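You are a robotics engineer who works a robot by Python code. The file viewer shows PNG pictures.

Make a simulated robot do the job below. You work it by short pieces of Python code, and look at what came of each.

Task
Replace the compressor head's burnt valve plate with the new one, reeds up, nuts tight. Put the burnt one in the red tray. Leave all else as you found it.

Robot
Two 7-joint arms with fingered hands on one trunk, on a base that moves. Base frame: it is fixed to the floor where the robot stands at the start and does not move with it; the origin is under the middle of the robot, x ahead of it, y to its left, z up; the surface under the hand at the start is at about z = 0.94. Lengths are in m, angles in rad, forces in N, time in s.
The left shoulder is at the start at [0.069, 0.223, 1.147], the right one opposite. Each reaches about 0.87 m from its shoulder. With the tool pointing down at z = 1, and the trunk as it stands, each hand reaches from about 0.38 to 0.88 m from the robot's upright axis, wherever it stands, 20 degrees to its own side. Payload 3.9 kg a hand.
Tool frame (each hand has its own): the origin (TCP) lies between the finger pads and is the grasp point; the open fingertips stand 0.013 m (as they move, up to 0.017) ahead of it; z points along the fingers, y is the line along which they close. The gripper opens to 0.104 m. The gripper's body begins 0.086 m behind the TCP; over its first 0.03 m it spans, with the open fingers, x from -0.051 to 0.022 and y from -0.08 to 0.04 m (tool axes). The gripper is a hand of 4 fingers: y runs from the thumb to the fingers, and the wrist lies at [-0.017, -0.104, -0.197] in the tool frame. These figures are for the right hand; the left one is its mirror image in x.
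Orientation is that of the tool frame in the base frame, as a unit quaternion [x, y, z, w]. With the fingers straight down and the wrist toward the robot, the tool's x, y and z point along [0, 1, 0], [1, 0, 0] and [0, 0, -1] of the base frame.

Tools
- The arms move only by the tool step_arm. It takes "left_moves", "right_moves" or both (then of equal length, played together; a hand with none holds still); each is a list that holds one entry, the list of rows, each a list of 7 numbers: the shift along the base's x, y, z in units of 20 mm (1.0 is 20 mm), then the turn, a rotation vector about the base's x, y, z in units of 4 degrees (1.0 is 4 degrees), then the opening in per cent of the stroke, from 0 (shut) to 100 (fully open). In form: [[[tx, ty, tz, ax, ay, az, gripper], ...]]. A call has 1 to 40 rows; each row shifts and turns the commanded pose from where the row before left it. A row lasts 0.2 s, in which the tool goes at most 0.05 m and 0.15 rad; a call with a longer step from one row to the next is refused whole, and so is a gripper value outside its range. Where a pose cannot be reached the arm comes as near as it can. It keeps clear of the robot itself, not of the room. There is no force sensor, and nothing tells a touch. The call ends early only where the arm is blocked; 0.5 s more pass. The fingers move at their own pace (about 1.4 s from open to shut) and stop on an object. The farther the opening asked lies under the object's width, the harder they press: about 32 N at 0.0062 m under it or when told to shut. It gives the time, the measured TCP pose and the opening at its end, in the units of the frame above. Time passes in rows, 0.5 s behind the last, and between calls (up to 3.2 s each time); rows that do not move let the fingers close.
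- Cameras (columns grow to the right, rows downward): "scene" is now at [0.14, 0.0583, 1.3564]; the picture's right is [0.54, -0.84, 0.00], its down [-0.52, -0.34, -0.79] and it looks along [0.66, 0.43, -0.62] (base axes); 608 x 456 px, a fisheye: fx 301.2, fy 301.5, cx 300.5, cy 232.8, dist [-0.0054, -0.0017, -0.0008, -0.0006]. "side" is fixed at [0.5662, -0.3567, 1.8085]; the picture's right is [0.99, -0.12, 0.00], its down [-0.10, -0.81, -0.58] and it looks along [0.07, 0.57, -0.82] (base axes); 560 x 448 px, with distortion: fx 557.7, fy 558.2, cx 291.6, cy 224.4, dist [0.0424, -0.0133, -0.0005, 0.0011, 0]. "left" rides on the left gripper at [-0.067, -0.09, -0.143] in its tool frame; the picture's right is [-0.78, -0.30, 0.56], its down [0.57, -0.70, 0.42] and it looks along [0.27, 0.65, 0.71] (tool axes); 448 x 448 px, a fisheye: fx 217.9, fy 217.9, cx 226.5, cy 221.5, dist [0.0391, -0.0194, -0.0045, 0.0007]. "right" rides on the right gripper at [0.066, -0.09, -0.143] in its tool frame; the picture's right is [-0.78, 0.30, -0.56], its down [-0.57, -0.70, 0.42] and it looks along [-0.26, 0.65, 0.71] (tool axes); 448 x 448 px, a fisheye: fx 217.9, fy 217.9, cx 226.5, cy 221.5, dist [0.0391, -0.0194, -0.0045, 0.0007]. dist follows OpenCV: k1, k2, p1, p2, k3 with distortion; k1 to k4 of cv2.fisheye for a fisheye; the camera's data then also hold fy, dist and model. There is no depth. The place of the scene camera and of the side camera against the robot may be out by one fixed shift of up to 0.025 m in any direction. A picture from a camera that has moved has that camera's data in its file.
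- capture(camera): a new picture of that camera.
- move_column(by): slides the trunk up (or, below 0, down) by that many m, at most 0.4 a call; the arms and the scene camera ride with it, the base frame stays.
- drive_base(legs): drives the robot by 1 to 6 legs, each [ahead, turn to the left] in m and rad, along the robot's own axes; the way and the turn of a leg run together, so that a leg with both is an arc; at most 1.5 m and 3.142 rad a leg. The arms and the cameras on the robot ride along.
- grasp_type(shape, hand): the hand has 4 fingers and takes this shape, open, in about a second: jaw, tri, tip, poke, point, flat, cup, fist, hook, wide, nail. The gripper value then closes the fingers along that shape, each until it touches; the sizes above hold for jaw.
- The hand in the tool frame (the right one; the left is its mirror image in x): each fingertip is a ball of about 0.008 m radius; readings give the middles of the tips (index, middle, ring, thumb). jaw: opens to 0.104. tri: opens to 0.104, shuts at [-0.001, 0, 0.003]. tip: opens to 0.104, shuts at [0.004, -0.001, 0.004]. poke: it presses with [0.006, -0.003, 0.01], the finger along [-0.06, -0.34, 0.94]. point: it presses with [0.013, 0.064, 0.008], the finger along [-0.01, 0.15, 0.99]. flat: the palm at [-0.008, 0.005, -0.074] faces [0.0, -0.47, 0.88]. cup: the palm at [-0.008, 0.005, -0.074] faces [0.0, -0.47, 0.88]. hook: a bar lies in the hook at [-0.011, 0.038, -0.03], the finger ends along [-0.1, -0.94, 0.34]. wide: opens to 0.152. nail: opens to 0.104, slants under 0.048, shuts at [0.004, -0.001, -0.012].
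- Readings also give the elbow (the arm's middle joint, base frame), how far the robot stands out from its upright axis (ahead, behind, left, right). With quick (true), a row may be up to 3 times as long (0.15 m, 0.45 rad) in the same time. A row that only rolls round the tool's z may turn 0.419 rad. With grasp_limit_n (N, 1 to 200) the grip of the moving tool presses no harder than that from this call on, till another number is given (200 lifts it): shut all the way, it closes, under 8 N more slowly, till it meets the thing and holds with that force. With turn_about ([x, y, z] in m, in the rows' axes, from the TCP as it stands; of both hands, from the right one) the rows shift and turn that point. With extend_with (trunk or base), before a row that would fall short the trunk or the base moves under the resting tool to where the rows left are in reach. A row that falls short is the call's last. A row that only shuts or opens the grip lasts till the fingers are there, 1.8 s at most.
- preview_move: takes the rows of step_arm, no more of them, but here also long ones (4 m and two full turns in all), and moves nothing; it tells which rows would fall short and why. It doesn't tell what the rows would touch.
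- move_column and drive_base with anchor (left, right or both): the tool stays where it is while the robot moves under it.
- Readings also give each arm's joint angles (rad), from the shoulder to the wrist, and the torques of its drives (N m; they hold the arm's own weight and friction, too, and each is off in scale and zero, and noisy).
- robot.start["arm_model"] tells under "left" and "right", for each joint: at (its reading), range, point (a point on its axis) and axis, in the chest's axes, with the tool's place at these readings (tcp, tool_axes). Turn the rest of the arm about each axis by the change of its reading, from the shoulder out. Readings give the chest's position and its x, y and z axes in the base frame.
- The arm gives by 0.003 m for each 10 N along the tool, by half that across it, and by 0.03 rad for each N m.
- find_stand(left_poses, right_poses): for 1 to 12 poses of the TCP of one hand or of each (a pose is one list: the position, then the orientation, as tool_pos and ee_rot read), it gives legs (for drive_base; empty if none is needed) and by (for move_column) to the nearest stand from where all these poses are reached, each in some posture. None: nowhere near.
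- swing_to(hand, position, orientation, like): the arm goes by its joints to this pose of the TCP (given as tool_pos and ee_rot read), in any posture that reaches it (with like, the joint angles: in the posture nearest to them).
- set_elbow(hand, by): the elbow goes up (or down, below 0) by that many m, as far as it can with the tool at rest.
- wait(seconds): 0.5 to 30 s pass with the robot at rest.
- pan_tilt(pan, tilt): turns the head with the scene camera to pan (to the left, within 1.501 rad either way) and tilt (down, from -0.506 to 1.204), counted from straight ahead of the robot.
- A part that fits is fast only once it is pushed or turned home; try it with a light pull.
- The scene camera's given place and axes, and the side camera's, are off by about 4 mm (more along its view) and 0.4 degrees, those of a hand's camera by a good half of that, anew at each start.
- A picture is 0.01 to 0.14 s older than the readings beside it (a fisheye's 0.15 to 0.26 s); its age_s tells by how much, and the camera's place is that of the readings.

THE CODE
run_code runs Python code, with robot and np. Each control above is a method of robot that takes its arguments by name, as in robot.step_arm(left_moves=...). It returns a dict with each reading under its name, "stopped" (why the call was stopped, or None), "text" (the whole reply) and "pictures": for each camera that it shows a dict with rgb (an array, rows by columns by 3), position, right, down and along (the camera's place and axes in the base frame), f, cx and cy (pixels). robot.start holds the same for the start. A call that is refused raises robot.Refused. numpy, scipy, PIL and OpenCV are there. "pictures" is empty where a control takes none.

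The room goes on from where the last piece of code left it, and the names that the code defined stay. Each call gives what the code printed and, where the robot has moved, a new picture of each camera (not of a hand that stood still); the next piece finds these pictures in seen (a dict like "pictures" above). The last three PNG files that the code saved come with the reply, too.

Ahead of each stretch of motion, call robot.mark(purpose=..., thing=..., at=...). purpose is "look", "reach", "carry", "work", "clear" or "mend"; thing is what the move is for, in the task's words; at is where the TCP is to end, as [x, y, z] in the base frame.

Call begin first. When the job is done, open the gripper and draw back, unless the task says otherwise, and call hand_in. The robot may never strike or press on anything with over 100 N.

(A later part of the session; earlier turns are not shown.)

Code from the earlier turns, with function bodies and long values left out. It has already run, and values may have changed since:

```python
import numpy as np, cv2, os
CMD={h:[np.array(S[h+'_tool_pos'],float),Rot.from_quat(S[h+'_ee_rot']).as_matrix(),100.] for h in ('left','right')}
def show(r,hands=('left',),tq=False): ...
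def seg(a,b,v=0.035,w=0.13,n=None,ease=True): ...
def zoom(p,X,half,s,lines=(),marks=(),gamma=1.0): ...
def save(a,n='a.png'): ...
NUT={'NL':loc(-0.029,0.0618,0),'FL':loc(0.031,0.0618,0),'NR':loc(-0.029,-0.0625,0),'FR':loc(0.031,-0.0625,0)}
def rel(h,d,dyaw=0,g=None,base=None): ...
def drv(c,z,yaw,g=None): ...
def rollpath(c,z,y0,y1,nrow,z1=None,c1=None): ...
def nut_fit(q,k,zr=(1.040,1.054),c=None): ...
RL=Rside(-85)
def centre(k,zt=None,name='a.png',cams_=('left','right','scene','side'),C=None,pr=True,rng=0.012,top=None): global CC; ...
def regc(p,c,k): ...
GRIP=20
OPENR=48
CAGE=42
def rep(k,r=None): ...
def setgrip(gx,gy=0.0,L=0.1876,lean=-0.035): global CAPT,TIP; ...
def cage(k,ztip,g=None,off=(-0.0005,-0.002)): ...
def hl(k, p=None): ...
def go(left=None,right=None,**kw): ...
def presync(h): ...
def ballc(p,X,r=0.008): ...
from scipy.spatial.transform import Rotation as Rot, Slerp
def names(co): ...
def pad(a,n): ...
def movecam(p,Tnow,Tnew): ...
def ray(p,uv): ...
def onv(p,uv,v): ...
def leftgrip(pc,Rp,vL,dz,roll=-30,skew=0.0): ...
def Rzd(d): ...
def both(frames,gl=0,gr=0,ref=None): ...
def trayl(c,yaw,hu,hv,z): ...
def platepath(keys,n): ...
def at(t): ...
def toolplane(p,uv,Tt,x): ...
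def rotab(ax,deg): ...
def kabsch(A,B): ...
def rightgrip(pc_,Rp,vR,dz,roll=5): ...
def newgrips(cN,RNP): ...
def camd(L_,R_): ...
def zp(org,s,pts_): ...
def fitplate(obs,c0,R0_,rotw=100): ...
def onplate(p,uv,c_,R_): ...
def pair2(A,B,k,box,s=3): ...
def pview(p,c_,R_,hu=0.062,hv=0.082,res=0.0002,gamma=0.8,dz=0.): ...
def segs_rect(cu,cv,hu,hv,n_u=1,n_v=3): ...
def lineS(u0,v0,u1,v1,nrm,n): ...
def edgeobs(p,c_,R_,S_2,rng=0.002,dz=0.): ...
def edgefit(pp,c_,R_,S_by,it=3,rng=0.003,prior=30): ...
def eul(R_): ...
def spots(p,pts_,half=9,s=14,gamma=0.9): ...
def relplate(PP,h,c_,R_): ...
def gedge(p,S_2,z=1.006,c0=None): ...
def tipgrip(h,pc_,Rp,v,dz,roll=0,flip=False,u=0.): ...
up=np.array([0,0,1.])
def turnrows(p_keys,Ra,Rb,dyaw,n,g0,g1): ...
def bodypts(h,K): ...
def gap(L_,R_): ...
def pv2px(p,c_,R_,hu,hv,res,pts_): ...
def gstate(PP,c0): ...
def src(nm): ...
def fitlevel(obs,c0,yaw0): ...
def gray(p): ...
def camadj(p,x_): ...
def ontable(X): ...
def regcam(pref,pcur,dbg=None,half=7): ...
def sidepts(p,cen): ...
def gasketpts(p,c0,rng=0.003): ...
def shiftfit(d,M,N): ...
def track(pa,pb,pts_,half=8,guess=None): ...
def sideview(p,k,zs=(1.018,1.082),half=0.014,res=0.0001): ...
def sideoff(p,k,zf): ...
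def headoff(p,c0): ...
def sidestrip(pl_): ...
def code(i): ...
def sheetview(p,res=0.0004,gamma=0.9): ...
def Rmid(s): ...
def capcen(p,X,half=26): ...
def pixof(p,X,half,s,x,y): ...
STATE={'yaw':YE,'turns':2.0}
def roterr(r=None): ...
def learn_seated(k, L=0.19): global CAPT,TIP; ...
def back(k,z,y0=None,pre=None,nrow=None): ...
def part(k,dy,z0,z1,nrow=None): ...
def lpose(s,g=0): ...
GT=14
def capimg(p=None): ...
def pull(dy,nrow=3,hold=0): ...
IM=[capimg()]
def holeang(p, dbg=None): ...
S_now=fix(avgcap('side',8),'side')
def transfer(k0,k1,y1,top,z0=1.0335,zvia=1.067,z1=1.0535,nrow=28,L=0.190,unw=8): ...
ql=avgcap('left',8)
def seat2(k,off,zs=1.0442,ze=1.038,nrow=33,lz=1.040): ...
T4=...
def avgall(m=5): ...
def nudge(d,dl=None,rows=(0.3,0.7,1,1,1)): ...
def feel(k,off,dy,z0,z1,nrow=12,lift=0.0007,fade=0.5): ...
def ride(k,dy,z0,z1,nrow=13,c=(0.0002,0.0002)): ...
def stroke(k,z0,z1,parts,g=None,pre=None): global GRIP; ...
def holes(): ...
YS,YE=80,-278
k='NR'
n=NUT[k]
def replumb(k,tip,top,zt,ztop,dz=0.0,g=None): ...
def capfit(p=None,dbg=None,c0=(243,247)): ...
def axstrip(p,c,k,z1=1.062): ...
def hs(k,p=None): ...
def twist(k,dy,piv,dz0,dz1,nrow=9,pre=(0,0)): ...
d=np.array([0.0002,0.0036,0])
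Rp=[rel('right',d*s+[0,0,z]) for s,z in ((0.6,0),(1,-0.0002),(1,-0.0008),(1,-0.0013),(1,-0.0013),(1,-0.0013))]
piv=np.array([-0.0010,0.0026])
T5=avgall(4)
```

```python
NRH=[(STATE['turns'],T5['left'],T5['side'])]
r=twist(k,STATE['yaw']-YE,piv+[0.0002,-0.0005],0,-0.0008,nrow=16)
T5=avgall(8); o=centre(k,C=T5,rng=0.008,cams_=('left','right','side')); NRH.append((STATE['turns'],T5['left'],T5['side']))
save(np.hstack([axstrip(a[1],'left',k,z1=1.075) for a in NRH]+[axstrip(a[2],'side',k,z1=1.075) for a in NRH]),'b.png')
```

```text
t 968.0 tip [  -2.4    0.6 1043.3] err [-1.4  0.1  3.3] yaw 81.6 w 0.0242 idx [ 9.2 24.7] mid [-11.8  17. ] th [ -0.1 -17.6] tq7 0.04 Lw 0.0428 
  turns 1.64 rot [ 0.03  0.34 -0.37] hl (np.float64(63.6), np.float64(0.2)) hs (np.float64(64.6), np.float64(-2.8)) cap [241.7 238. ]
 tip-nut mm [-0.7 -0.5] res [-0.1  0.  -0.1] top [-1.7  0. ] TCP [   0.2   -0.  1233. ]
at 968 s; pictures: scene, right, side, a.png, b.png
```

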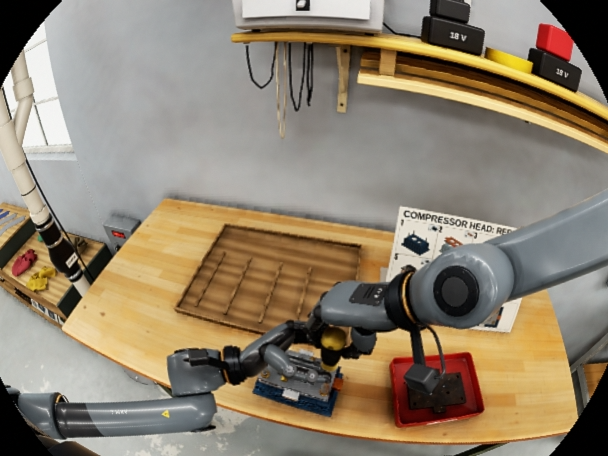

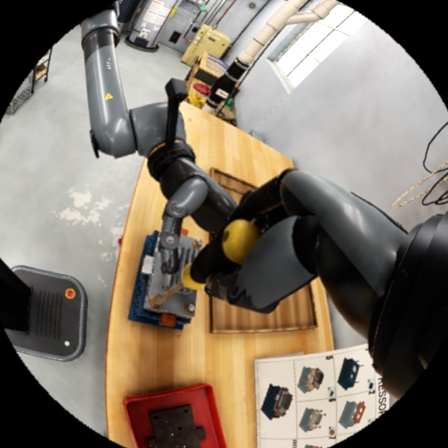

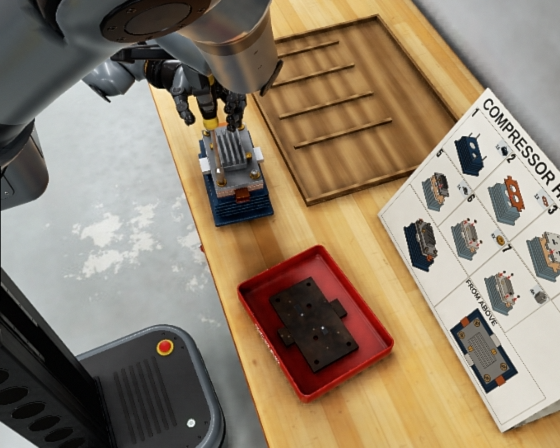

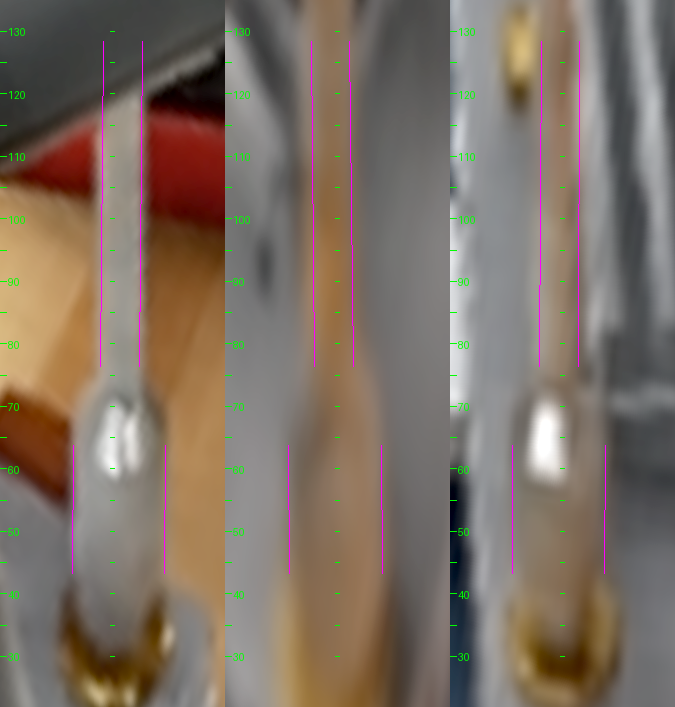

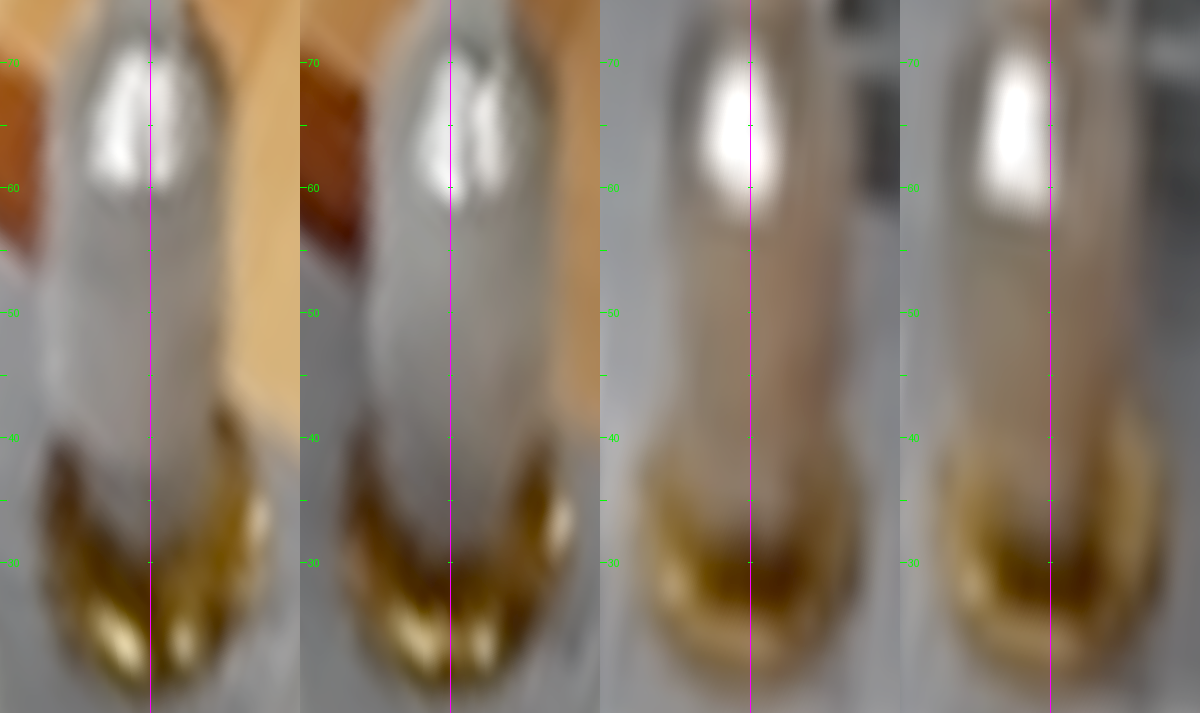

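```python
robot.mark(purpose='look',thing='near-right nut',at=rel('right',[0,0,0.017])[0].tolist())
r=go(right=[rel('right',[0,0,z]) for z in (0.003,0.008,0.013,0.016,0.017,0.017,0.017)]); rep(k)
T6=avgall(12); o=centre(k,C=T6,rng=0.008,cams_=('left','right','side'))
save(np.hstack([axstrip(ql,'left',k),axstrip(T6['left'],'left',k),axstrip(S_now,'side',k),axstrip(T6['side'],'side',k)]),'b.png')
print('before',nut_fit(regc(ql,'left',k),k,(1.040,1.050)),nut_fit(regc(T4['left'],'left',k),k,(1.040,1.050)),'now',nut_fit(regc(T6['left'],'left',k),k,(1.040,1.050)))
save(np.hstack([zoom(p,n+[0,0,1.041],16,18,gamma=0.7) for p in (ql,T6['left'])]),'c.png')
```

```text
t 969.9 tip [  -2.4   -1.  1058.7] err [-1.4 -1.1  1.7] yaw 81.7 w 0.0222 idx [ 9.2 24.4] mid [-10.7  16.7] th [ -0.1 -18.2] tq7 0.11 Lw 0.0428 
 tip-nut mm [-6.1  0.8] res [-0.5  0.2 -0.3] top [-0.3  0.8] TCP [   0.2   -1.2 1248.4]
before (np.float64(1.04602), np.float64(-6.3), np.float64(11.17)) (np.float64(1.04615), np.float64(5.1), np.float64(10.76)) now (np.float64(1.04428), np.float64(27.3), np.float64(7.77))
at 970 s; pictures: scene, right, side, a.png, b.png, c.png
```

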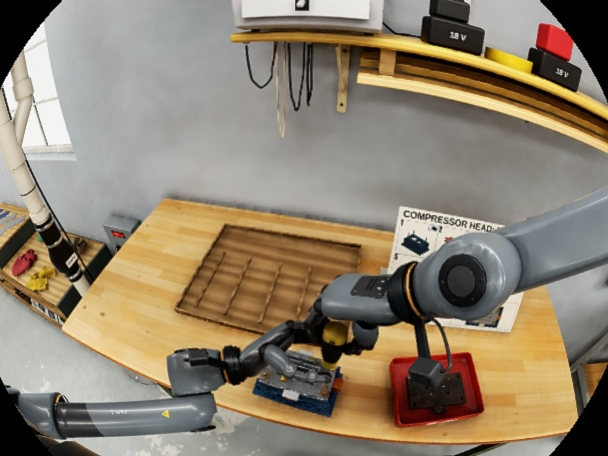

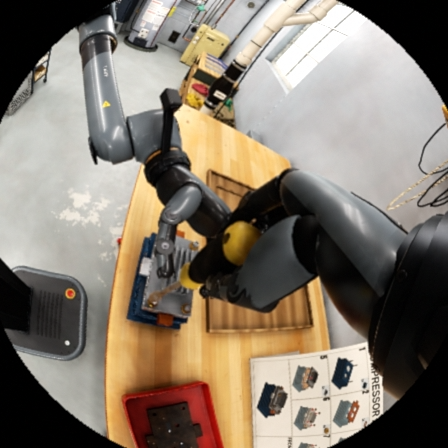

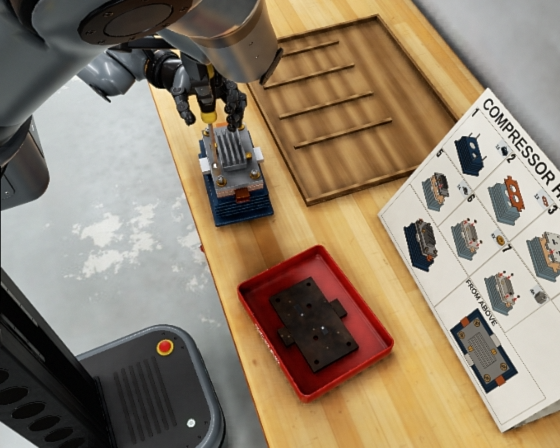

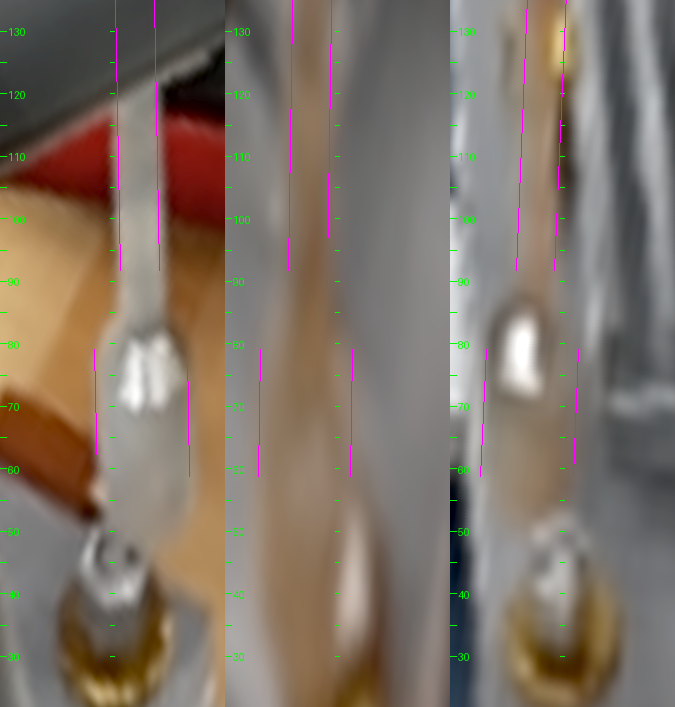

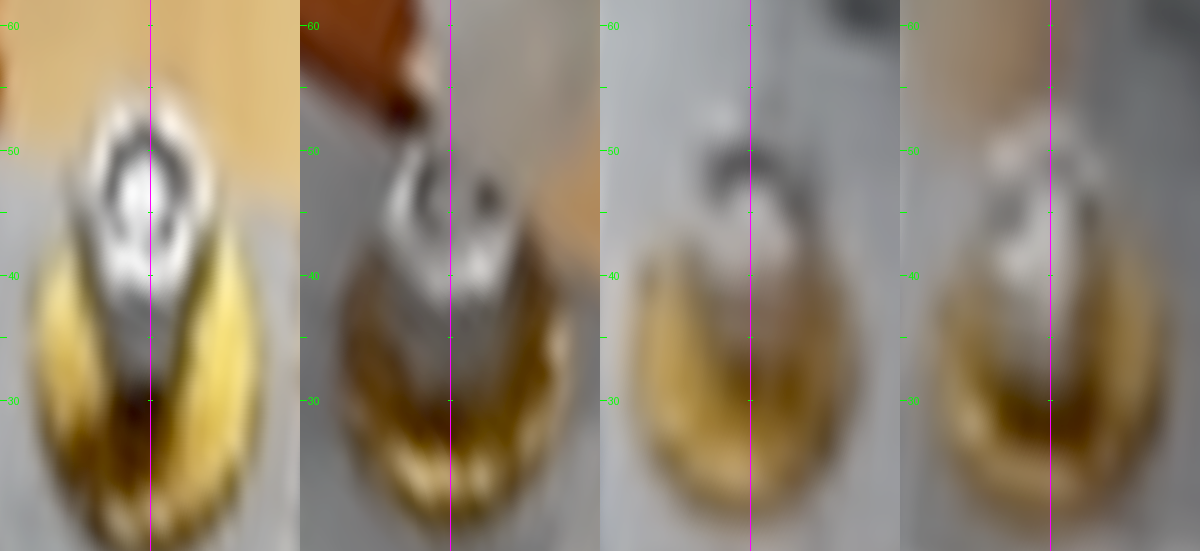

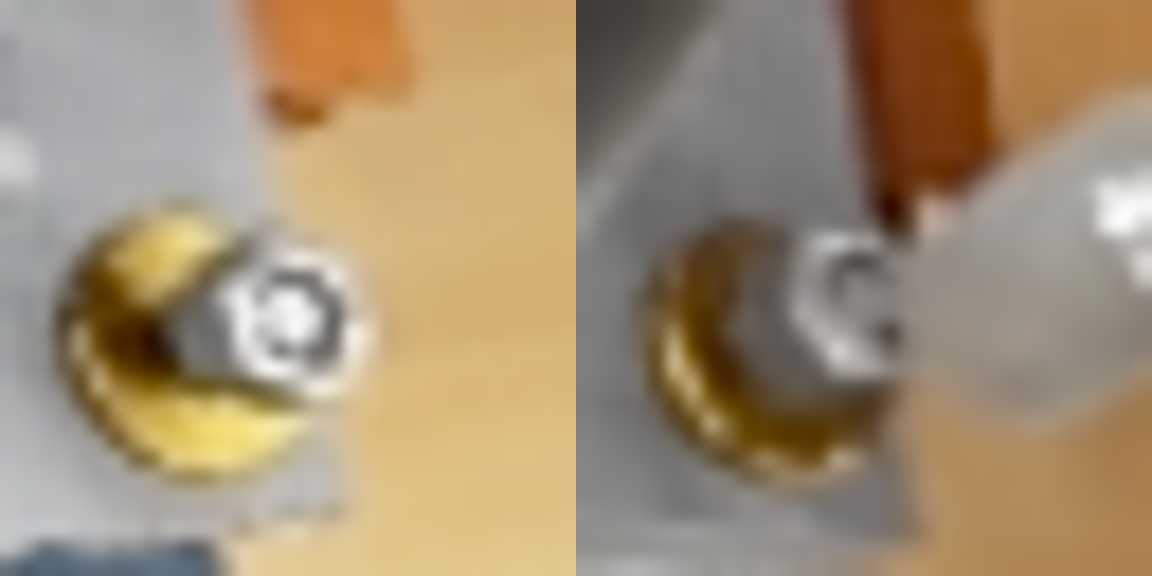

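```python
d=np.array([0.0062,-0.0008,0])
Rp=[rel('right',d*s+[0,0,z]) for s,z in ((0.3,-0.002),(0.7,-0.006),(1,-0.010),(1,-0.0125),(1,-0.0132),(1,-0.0132),(1,-0.0132))]
robot.mark(purpose='reach',thing='near-right nut',at=Rp[-1][0].tolist())
r=go(right=Rp); rep(k)
T5=avgall(5); o=centre(k,C=T5,rng=0.006,cams_=('left','right','side')); print(hl(k),hs(k,T5['side']),capfit())
```

```text
t 971.8 tip [   5.1   -1.5 1045.6] err [-0.1 -0.8  1.8] yaw 81.7 w 0.0216 idx [ 8.9 22.2] mid [-11.1  14.7] th [ -0.3 -16.7] tq7 0.03 Lw 0.0428 
 tip-nut mm [5.1 1.2] res [-0.1  0.1 -0.1] top [3.5 0.2] TCP [   7.7   -1.7 1235.3]
(np.float64(66.6), np.float64(-4.7)) (np.float64(64.7), np.float64(3.3)) (array([240.0651, 240.1067]), np.float64(0.341639366395326))
at 972 s; pictures: scene, right, side, a.png
```

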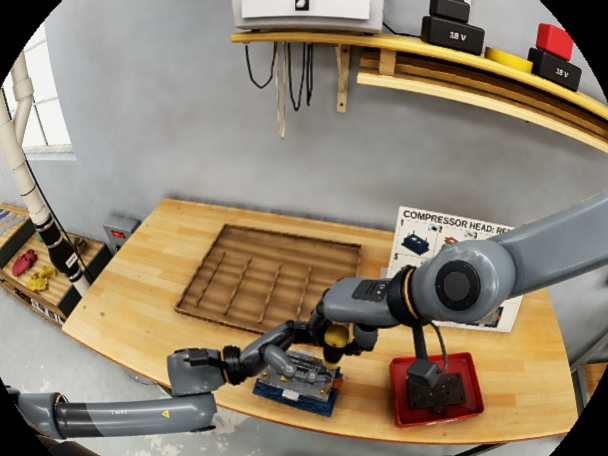

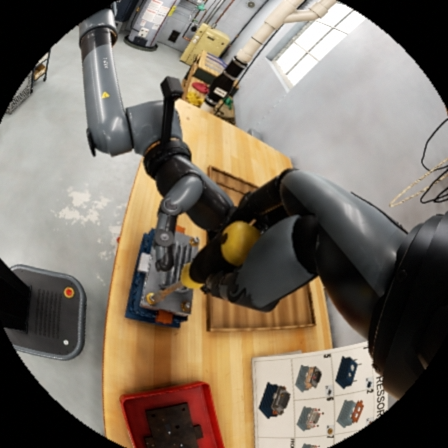

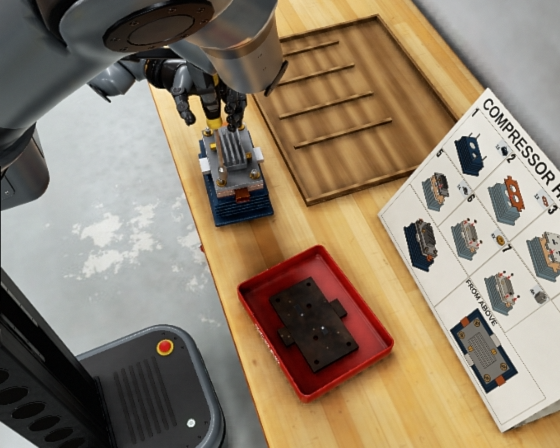

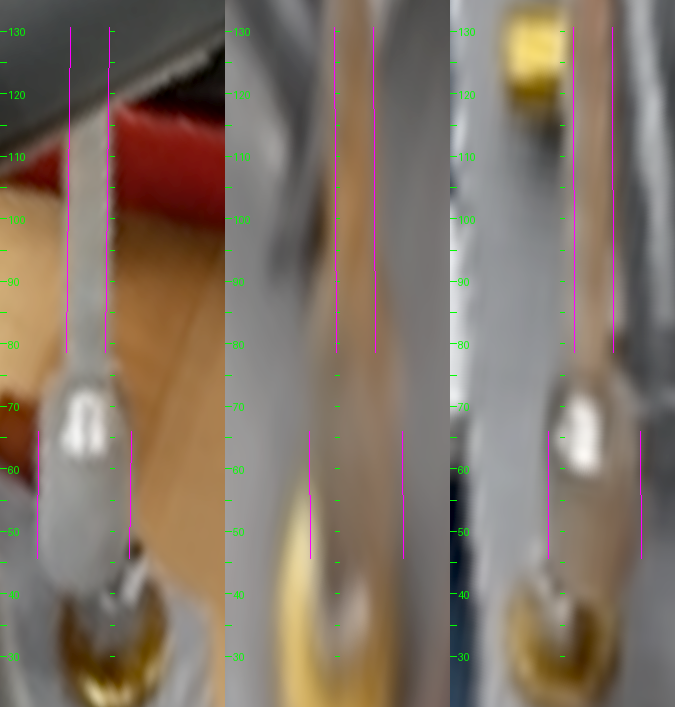

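```python
plc=CMD['left'][0].copy(); p,R,g=CMD['right']; setgrip(-0.0005,L=0.190); BIAS=np.array([-0.0004,0.0012,0])
sh=np.array([-0.0048,-0.0013,0.002]); y0=STATE['yaw']; zr=1.0445
q0=drv(n+BIAS,zr,y0); d=p-q0[0]; rv=Rot.from_matrix(R@q0[1].T).as_rotvec()
Rp=[(p,R,g),(p,R,OPENR)]; Lp=[(plc,RL,0)]*2
for i,(a,b,c) in enumerate(rollpath(n+BIAS,zr,y0,YS,24)):
    f=max(0,1-(i+1)/5); s=np.clip((i-1)/5,0,1); Rp.append((a+d*f,Rot.from_rotvec(rv*f).as_matrix()@b,OPENR)); Lp.append((plc+sh*[s,s,min(1,(i+1)/2)],RL,0))
robot.mark(purpose='mend',thing='nut driver',at=Rp[-1][0].tolist())
r=go(left=Lp+[Lp[-1]],right=Rp+[Rp[-1]],quick=True); STATE['yaw']=YS; rep(k); print(r['left_fingertips'])
T5=avgall(5); o=centre(k,C=T5,rng=0.008,cams_=('left','right','scene')); print(hl(k),capfit())
```

```text
t 980.0 tip [  -0.3    0.7 1045.1] err [ 0.4 -0.   0.6] yaw 80.0 w 0.0498 idx [10.2 33.6] mid [-11.2  32.3] th [  0.5 -34. ] tq7 0.11 Lw 0.0196 
[[-0.0093, 0.0204, 0.0038], [0.0113, 0.02, 0.0034], [0.0306, 0.0134, -0.0011], [-0.0005, -0.0142, 0.0039]]
 tip-nut mm [-6.5 -0.7] res [ 0.2  0.3 -0.7] top [-0.8 -6.4] TCP [  -0.5    1.3 1235.2]
(np.float64(61.2), np.float64(3.5)) (array([243.9486, 246.4243]), np.float64(0.2863207569667364))
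at 980 s; pictures: scene, right, left, side, a.png
```

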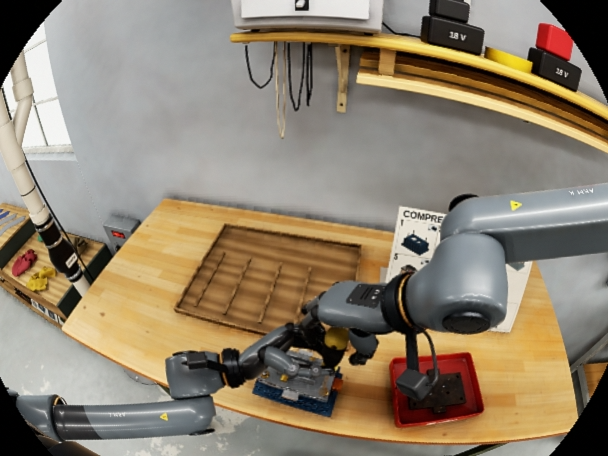

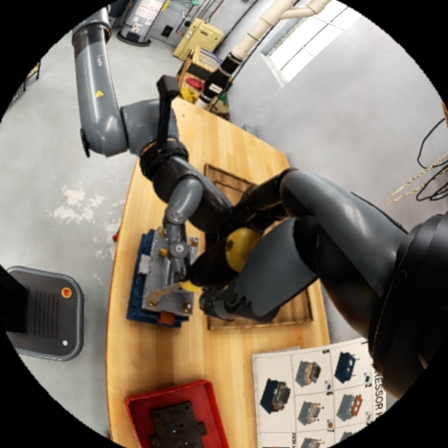

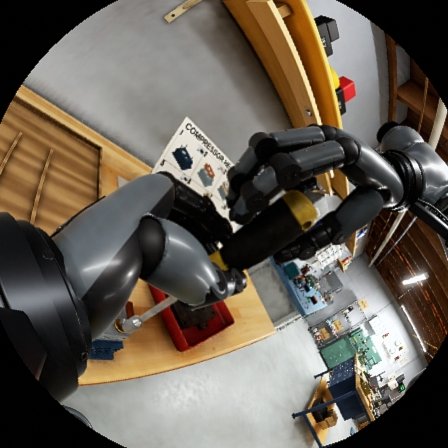

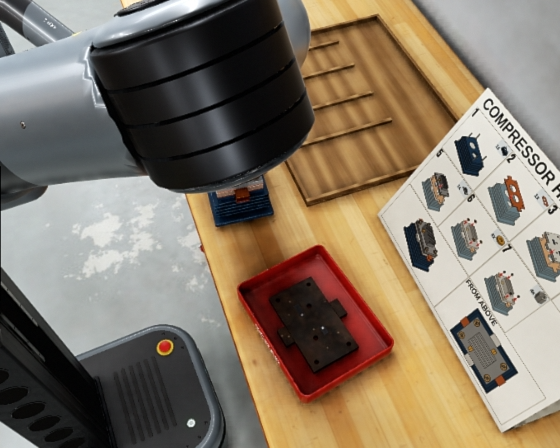

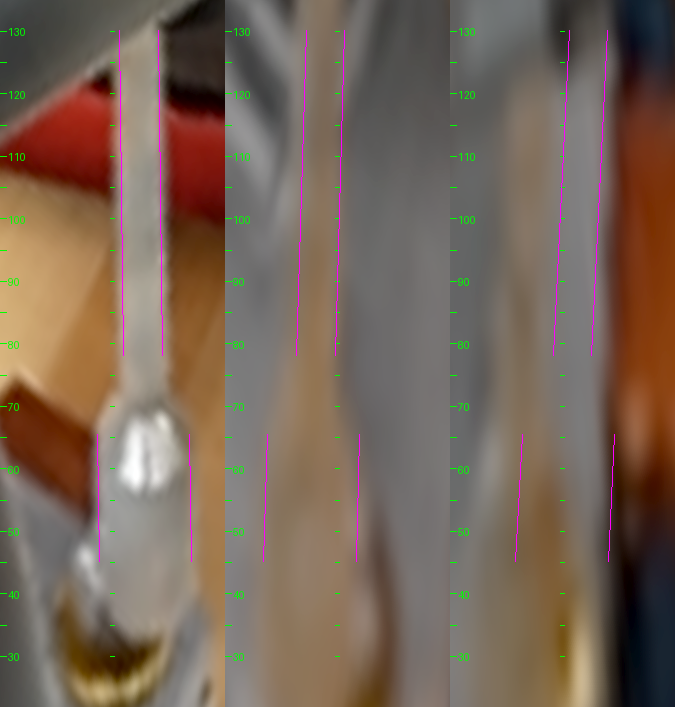

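```python
def lswing(k,dtip,ztop=1.235,zt=1.046,dz=0.0,rows=(0.35,0.8,1,1,1)):
    n=NUT[k]; plc,Rlc,g=CMD['left']; B=n+[0,0,ztop]; rv=np.cross(-up,np.array([dtip[0],dtip[1],0])/(ztop-zt)); out=[]
    for s in rows:
        Rc=Rot.from_rotvec(rv*s).as_matrix(); out.append((B+Rc@(plc-B)+up*dz*s*s,Rc@Rlc,g))
    return out
Lp=lswing(k,(0.0064,0.0),dz=-0.0006)
robot.mark(purpose='reach',thing='near-right nut',at=Lp[-1][0].tolist())
r=go(left=Lp); show(r,('left',))
T5=avgall(5); o=centre(k,C=T5,rng=0.005,cams_=('left','right')); print(hl(k),capfit())
```

```text
left pos [0.5173 0.2735 1.1926] err mm [-1.8 -1.4 -0.6] yaw 5.0 rot err [-0.15  0.21  0.04] w 0.0193 t 981.4 stop None
 tip-nut mm [0.3 1. ] res [-0.  0.] top [-1.4 -0.7] TCP [  -0.7    1.2 1235.2]
(np.float64(64.4), np.float64(-2.0)) (array([242.57  , 245.4071]), np.float64(0.38986924111662874))
at 981 s; pictures: scene, side, a.png
```

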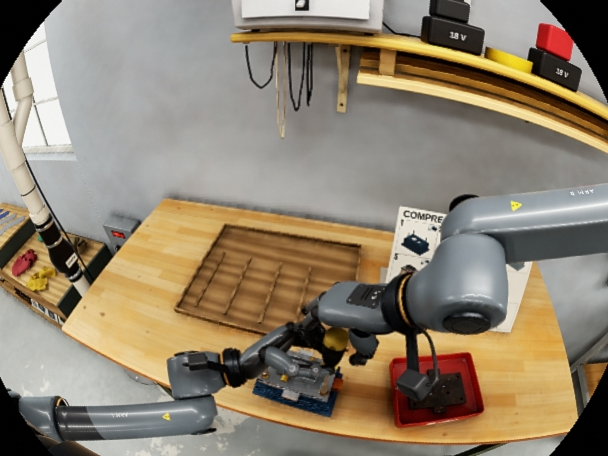

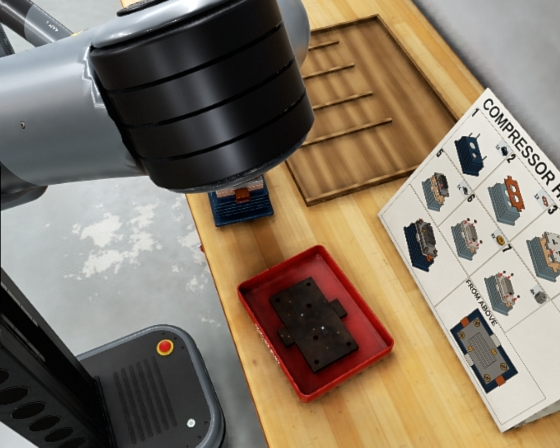

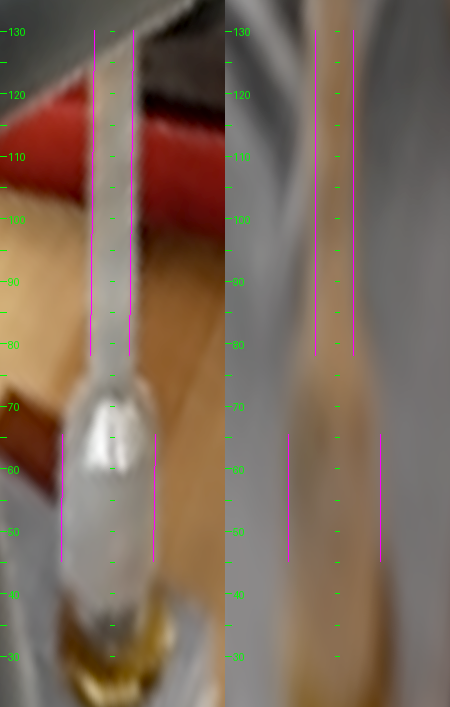

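```python
plc,Rlc,_=CMD['left']; p,R,_=CMD['right']; p=p+[0,-0.0006,-0.001]; dl=np.array([0,-0.0011,0])
Lp=[(plc+dl*s+up*z,Rlc,0) for s,z in ((0.8,-0.0003),(1,-0.0012),(1,-0.0022),(1,-0.0028))]; le=Lp[-1]; Lp+=[le]*4+[(le[0],Rlc,CAGE)]+seg((le[0],Rlc,CAGE),cage(k,1.040),n=2); Lp+=[Lp[-1]]
Rp=[(p,R,OPENR)]*3+[(p,R,OPENR-12)]+[(p,R,GRIP)]*3+[(p-up*0.0008,R,GRIP)]+[(p-up*0.0015,R,GRIP)]*4
robot.mark(purpose='work',thing='near-right nut',at=Rp[-1][0].tolist())
r=go(left=Lp,right=Rp); rep(k)
T5=avgall(5); o=centre(k,C=T5,rng=0.005,cams_=('left','right')); print(hl(k),capfit())
```

```text
t 986.3 tip [  -0.9   -0.4 1044.6] err [-0.2 -0.5  2.6] yaw 79.9 w 0.0238 idx [ 7.9 20.9] mid [-11.6  16.5] th [  0.4 -21. ] tq7 0.05 Lw 0.0437 
 tip-nut mm [1.5 0.8] res [-0. -0.] top [-4.2 -0.5] TCP [  -1.1    0.2 1234.7]
(np.float64(63.3), np.float64(-2.3)) (array([241.3089, 244.058 ]), np.float64(0.297004792469259))
at 986 s; pictures: scene, right, left, side, a.png
```

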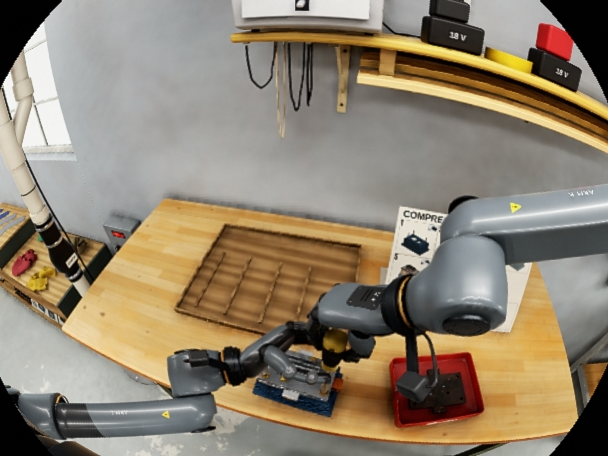

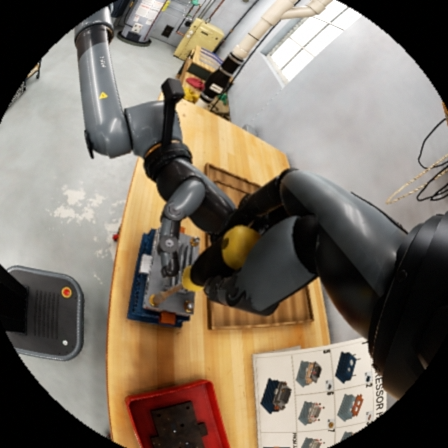

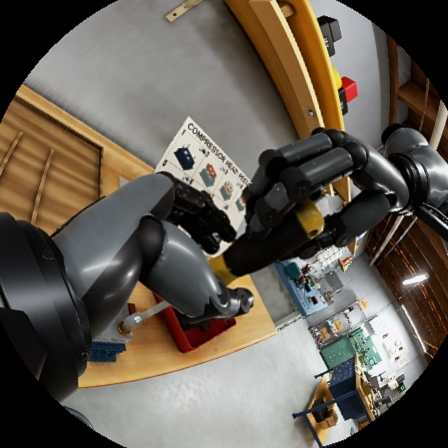

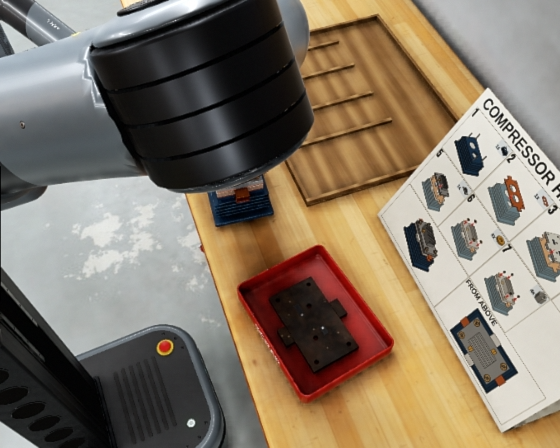

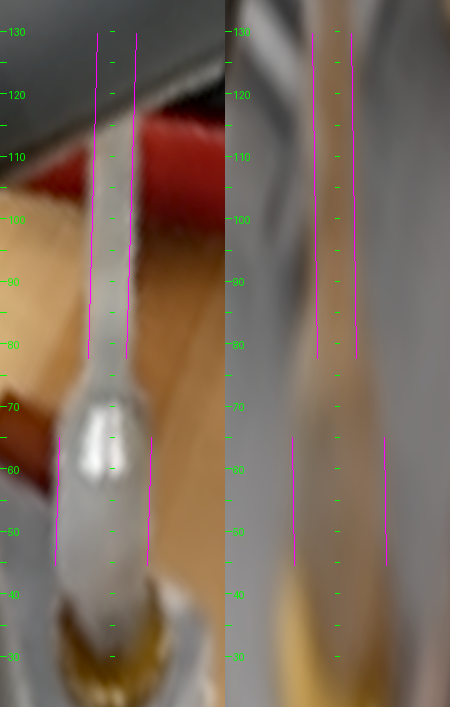

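```python
piv=np.array([-0.0004,0.0016])
robot.mark(purpose='work',thing='near-right nut',at=rel('right',[0,0,-0.001])[0].tolist())
r=twist(k,180,piv,0,-0.0004,nrow=18)
T5=avgall(4); o=centre(k,C=T5,rng=0.006,cams_=('left','side'))
```

```text
t 990.4 tip [   0.1    3.8 1043.3] err [-0.5  0.4  1.7] yaw -100.1 w 0.0242 idx [ 7.9 20.9] mid [-11.6  16.5] th [  0.4 -21. ] tq7 0.08 Lw 0.0437 
  turns 2.14 rot [ 0.25 -0.31 -0.09] hl (np.float64(65.4), np.float64(0.5)) hs (np.float64(63.1), np.float64(-1.2)) cap [239.6 243.5]
 tip-nut mm [ 0.6 -1.5] res [ 0. -0.] top [ 3.5 -3. ] TCP [  -0.4    2.9 1233.4]
at 990 s; pictures: scene, right, side, a.png
```

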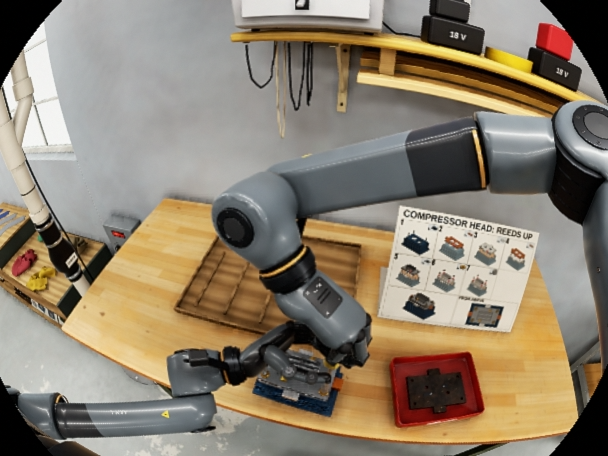

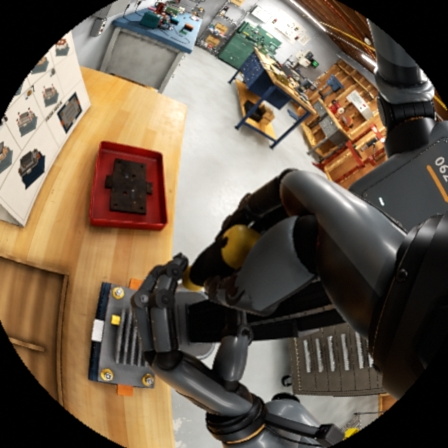

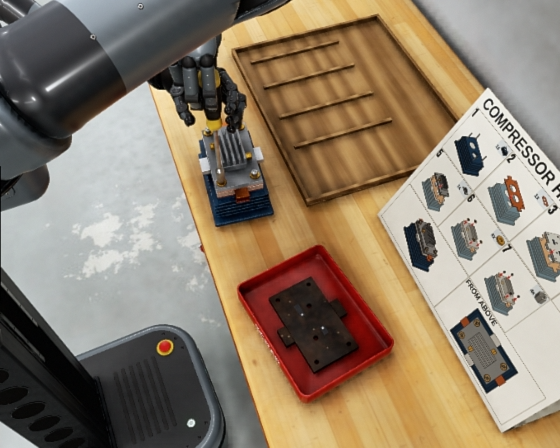

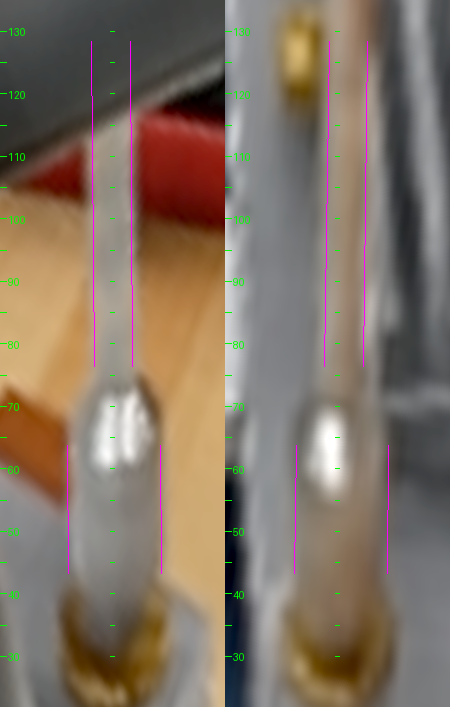

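```python
r=twist(k,STATE['yaw']-YE,piv+[0,-0.0005],0,-0.0006,nrow=18)
T5=avgall(6); o=centre(k,C=T5,rng=0.006,cams_=('left','right','side')); NRH.append((STATE['turns'],T5['left'],T5['side']))
save(np.hstack([axstrip(a[1],'left',k,z1=1.075) for a in NRH[1:]]+[axstrip(a[2],'side',k,z1=1.075) for a in NRH[1:]]),'b.png')
```

```text
t 994.5 tip [  -1.1   -1.3 1042.9] err [ 0.5 -0.1  1.9] yaw 81.8 w 0.0227 idx [ 7.9 20.9] mid [-11.   16.9] th [  0.8 -21.6] tq7 0.02 Lw 0.0437 
  turns 2.64 rot [-0.25  0.39 -0.14] hl (np.float64(61.9), np.float64(-1.2)) hs (np.float64(61.8), np.float64(-2.1)) cap [239.7 244.1]
 tip-nut mm [-0.   0.2] res [ 0.3 -0.2  0.2] top [-3.5 -0.1] TCP [  -0.3   -0.4 1233. ]
at 994 s; pictures: scene, right, side, a.png, b.png
```

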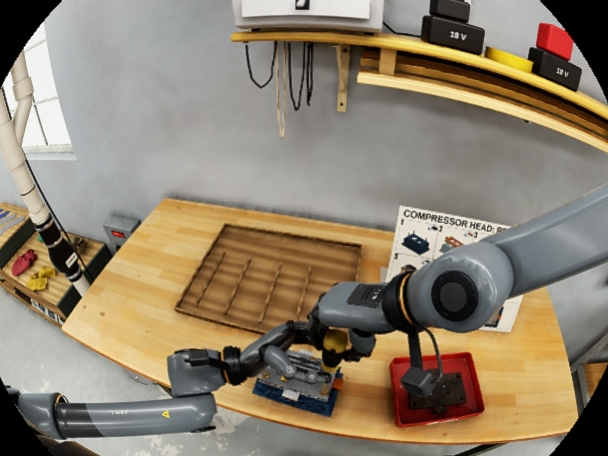

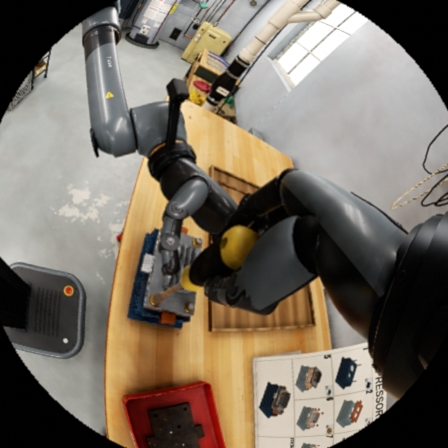

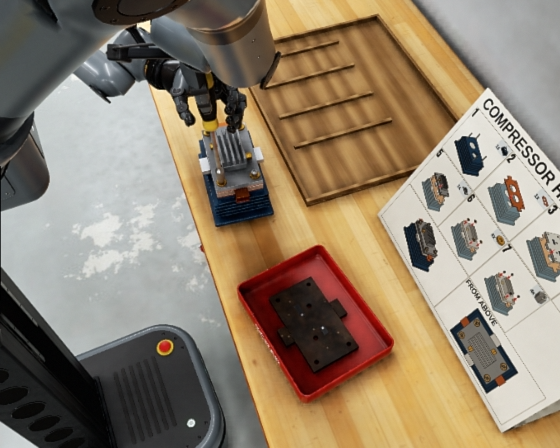

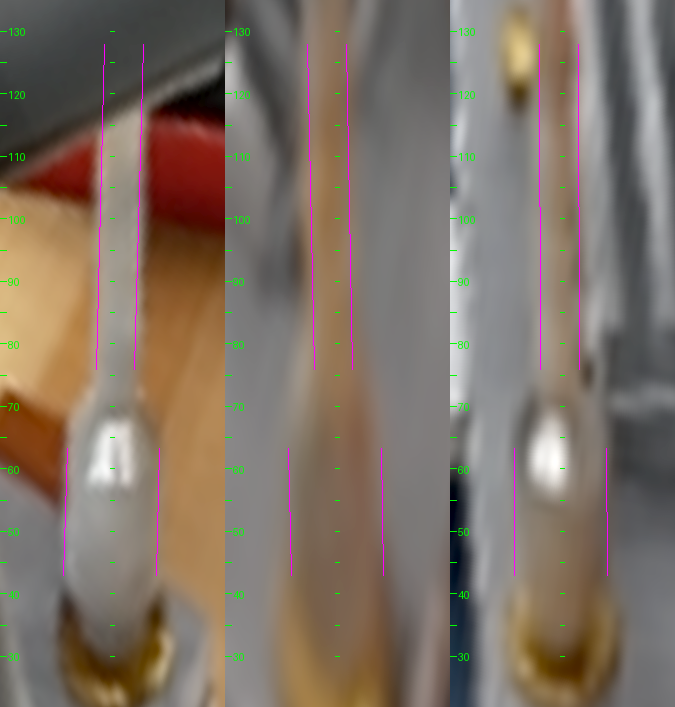

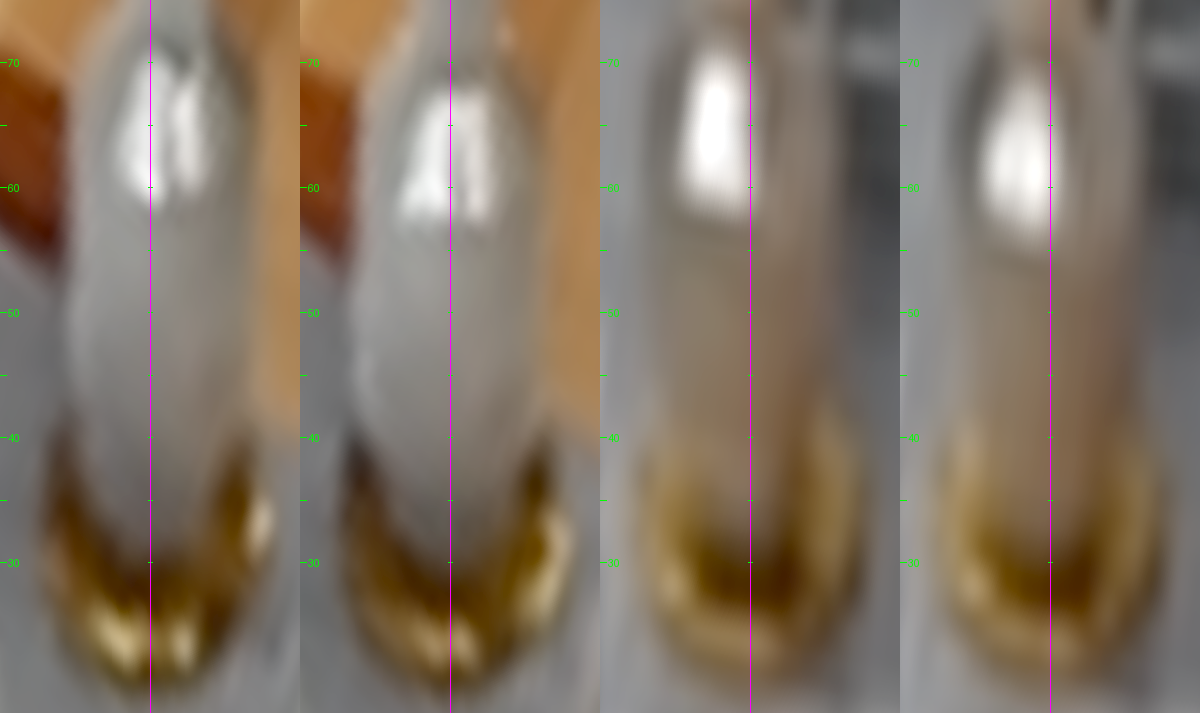

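```python
r=go(right=[rel('right',[0.001*s,0.0004*s,-0.0052*s]) for s in (0.25,0.6,0.9,1,1)]); rep(k); print(hl(k),hs(k),capfit())
```

```text
t 995.6 tip [  -1.5   -1.2 1037.8] err [-1.2 -0.3  2. ] yaw 81.8 w 0.0235 idx [ 7.9 20.9] mid [-11.3  17.1] th [ -0.4 -22.2] tq7 0.11 Lw 0.0437 
(np.float64(57.1), np.float64(-1.1)) (np.float64(58.9), np.float64(-1.7)) (array([239.597 , 244.7068]), np.float64(0.37055948240597314))
at 996 s; pictures: scene, right, side
```

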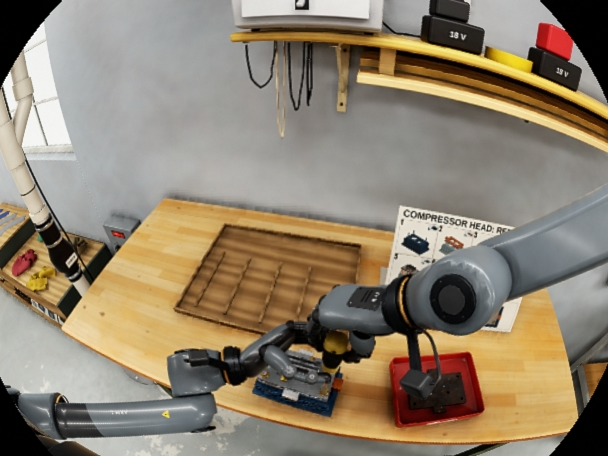

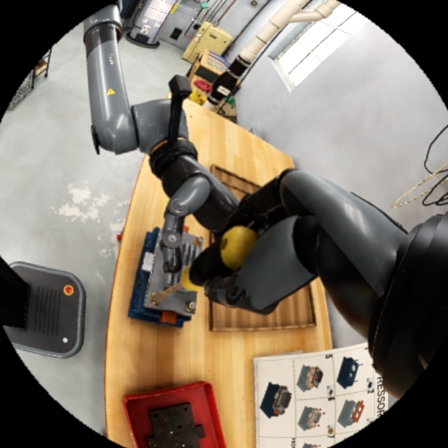

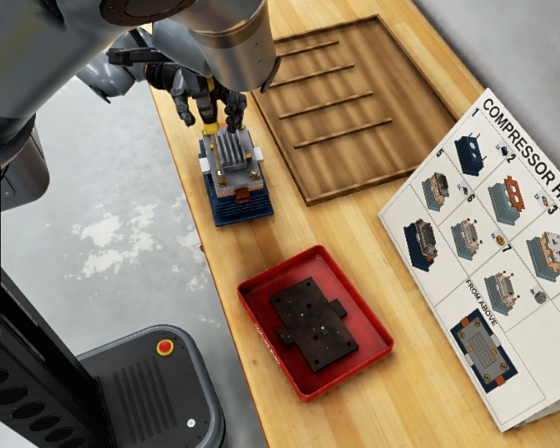

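```python
robot.mark(purpose='work',thing='near-right nut',at=drv(n,1.035,YE)[0].tolist())
res=stroke(k,1.0362,1.0348,[90,90,89,89],g=GT,pre=(0.0028,0.0004)); print(res)
save(np.hstack(IM),'b.png')
o=centre(k,rng=0.005,cams_=('left','right','side'))
```

```text
t 1006.1 tip [   1.4    0.6 1038.2] err [ 1.6 -0.   2. ] yaw 79.9 w 0.0228 idx [ 9.3 22.6] mid [-11.2  14.7] th [ -1.1 -19.4] tq7 0.09 Lw 0.0426 
  hl (np.float64(56.4), np.float64(-1.5)) cap [239.8 241.4] rot [ 0.19  0.05 -0.1 ]
 t 1008.5 tip [   0.7   -0.6 1037.7] err [ 0.3 -1.1  1.8] yaw -10.2 w 0.0196 idx [ 8.9 23.1] mid [-11.4  13.9] th [  1.6 -18.8] tq7 0.07 Lw 0.0428 
  turns 2.89 rot [ 0.11 -0.06 -0.23] hl (np.float64(56.8), np.float64(-1.9)) cap [237.9 241.2]
 t 1010.8 tip [   1.4   -0.  1038.5] err [ 0.5 -0.   3. ] yaw -100.2 w 0.0205 idx [ 9.4 22.9] mid [-11.1  12.6] th [ -0.2 -19.1] tq7 0.1 Lw 0.0427 
  turns 3.14 rot [-0.07 -0.22 -0.21] hl (np.float64(58.0), np.float64(-1.6)) cap [237.2 239.7]
 t 1013.1 tip [  -0.4    0.3 1037.8] err [-0.2  0.2  2.6] yaw 170.8 w 0.0188 idx [ 9.4 22.9] mid [-11.6  13. ] th [ -0.2 -19.1] tq7 0.11 Lw 0.0427 
  turns 3.39 rot [-0.    0.13 -0.17] hl (np.float64(57.0), np.float64(-0.7)) cap [236.5 240.4]
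 t 1015.4 tip [  -0.1    0.6 1037.1] err [0.4 0.2 2.3] yaw 81.6 w 0.0198 idx [ 9.4 22.9] mid [-10.6  13.2] th [ -0.2 -19.1] tq7 0.04 Lw 0.0427 
  turns 3.63 rot [ 0.06  0.19 -0.37] hl (np.float64(55.7), np.float64(-1.0)) cap [237.4 240.9]
None
 tip-nut mm [-0.4  0.9] res [-0.  0. -0.] top [-2.2  0.6] TCP [   1.     0.7 1227.2]
at 1015 s; pictures: scene, right, side, b.png, a.png
```

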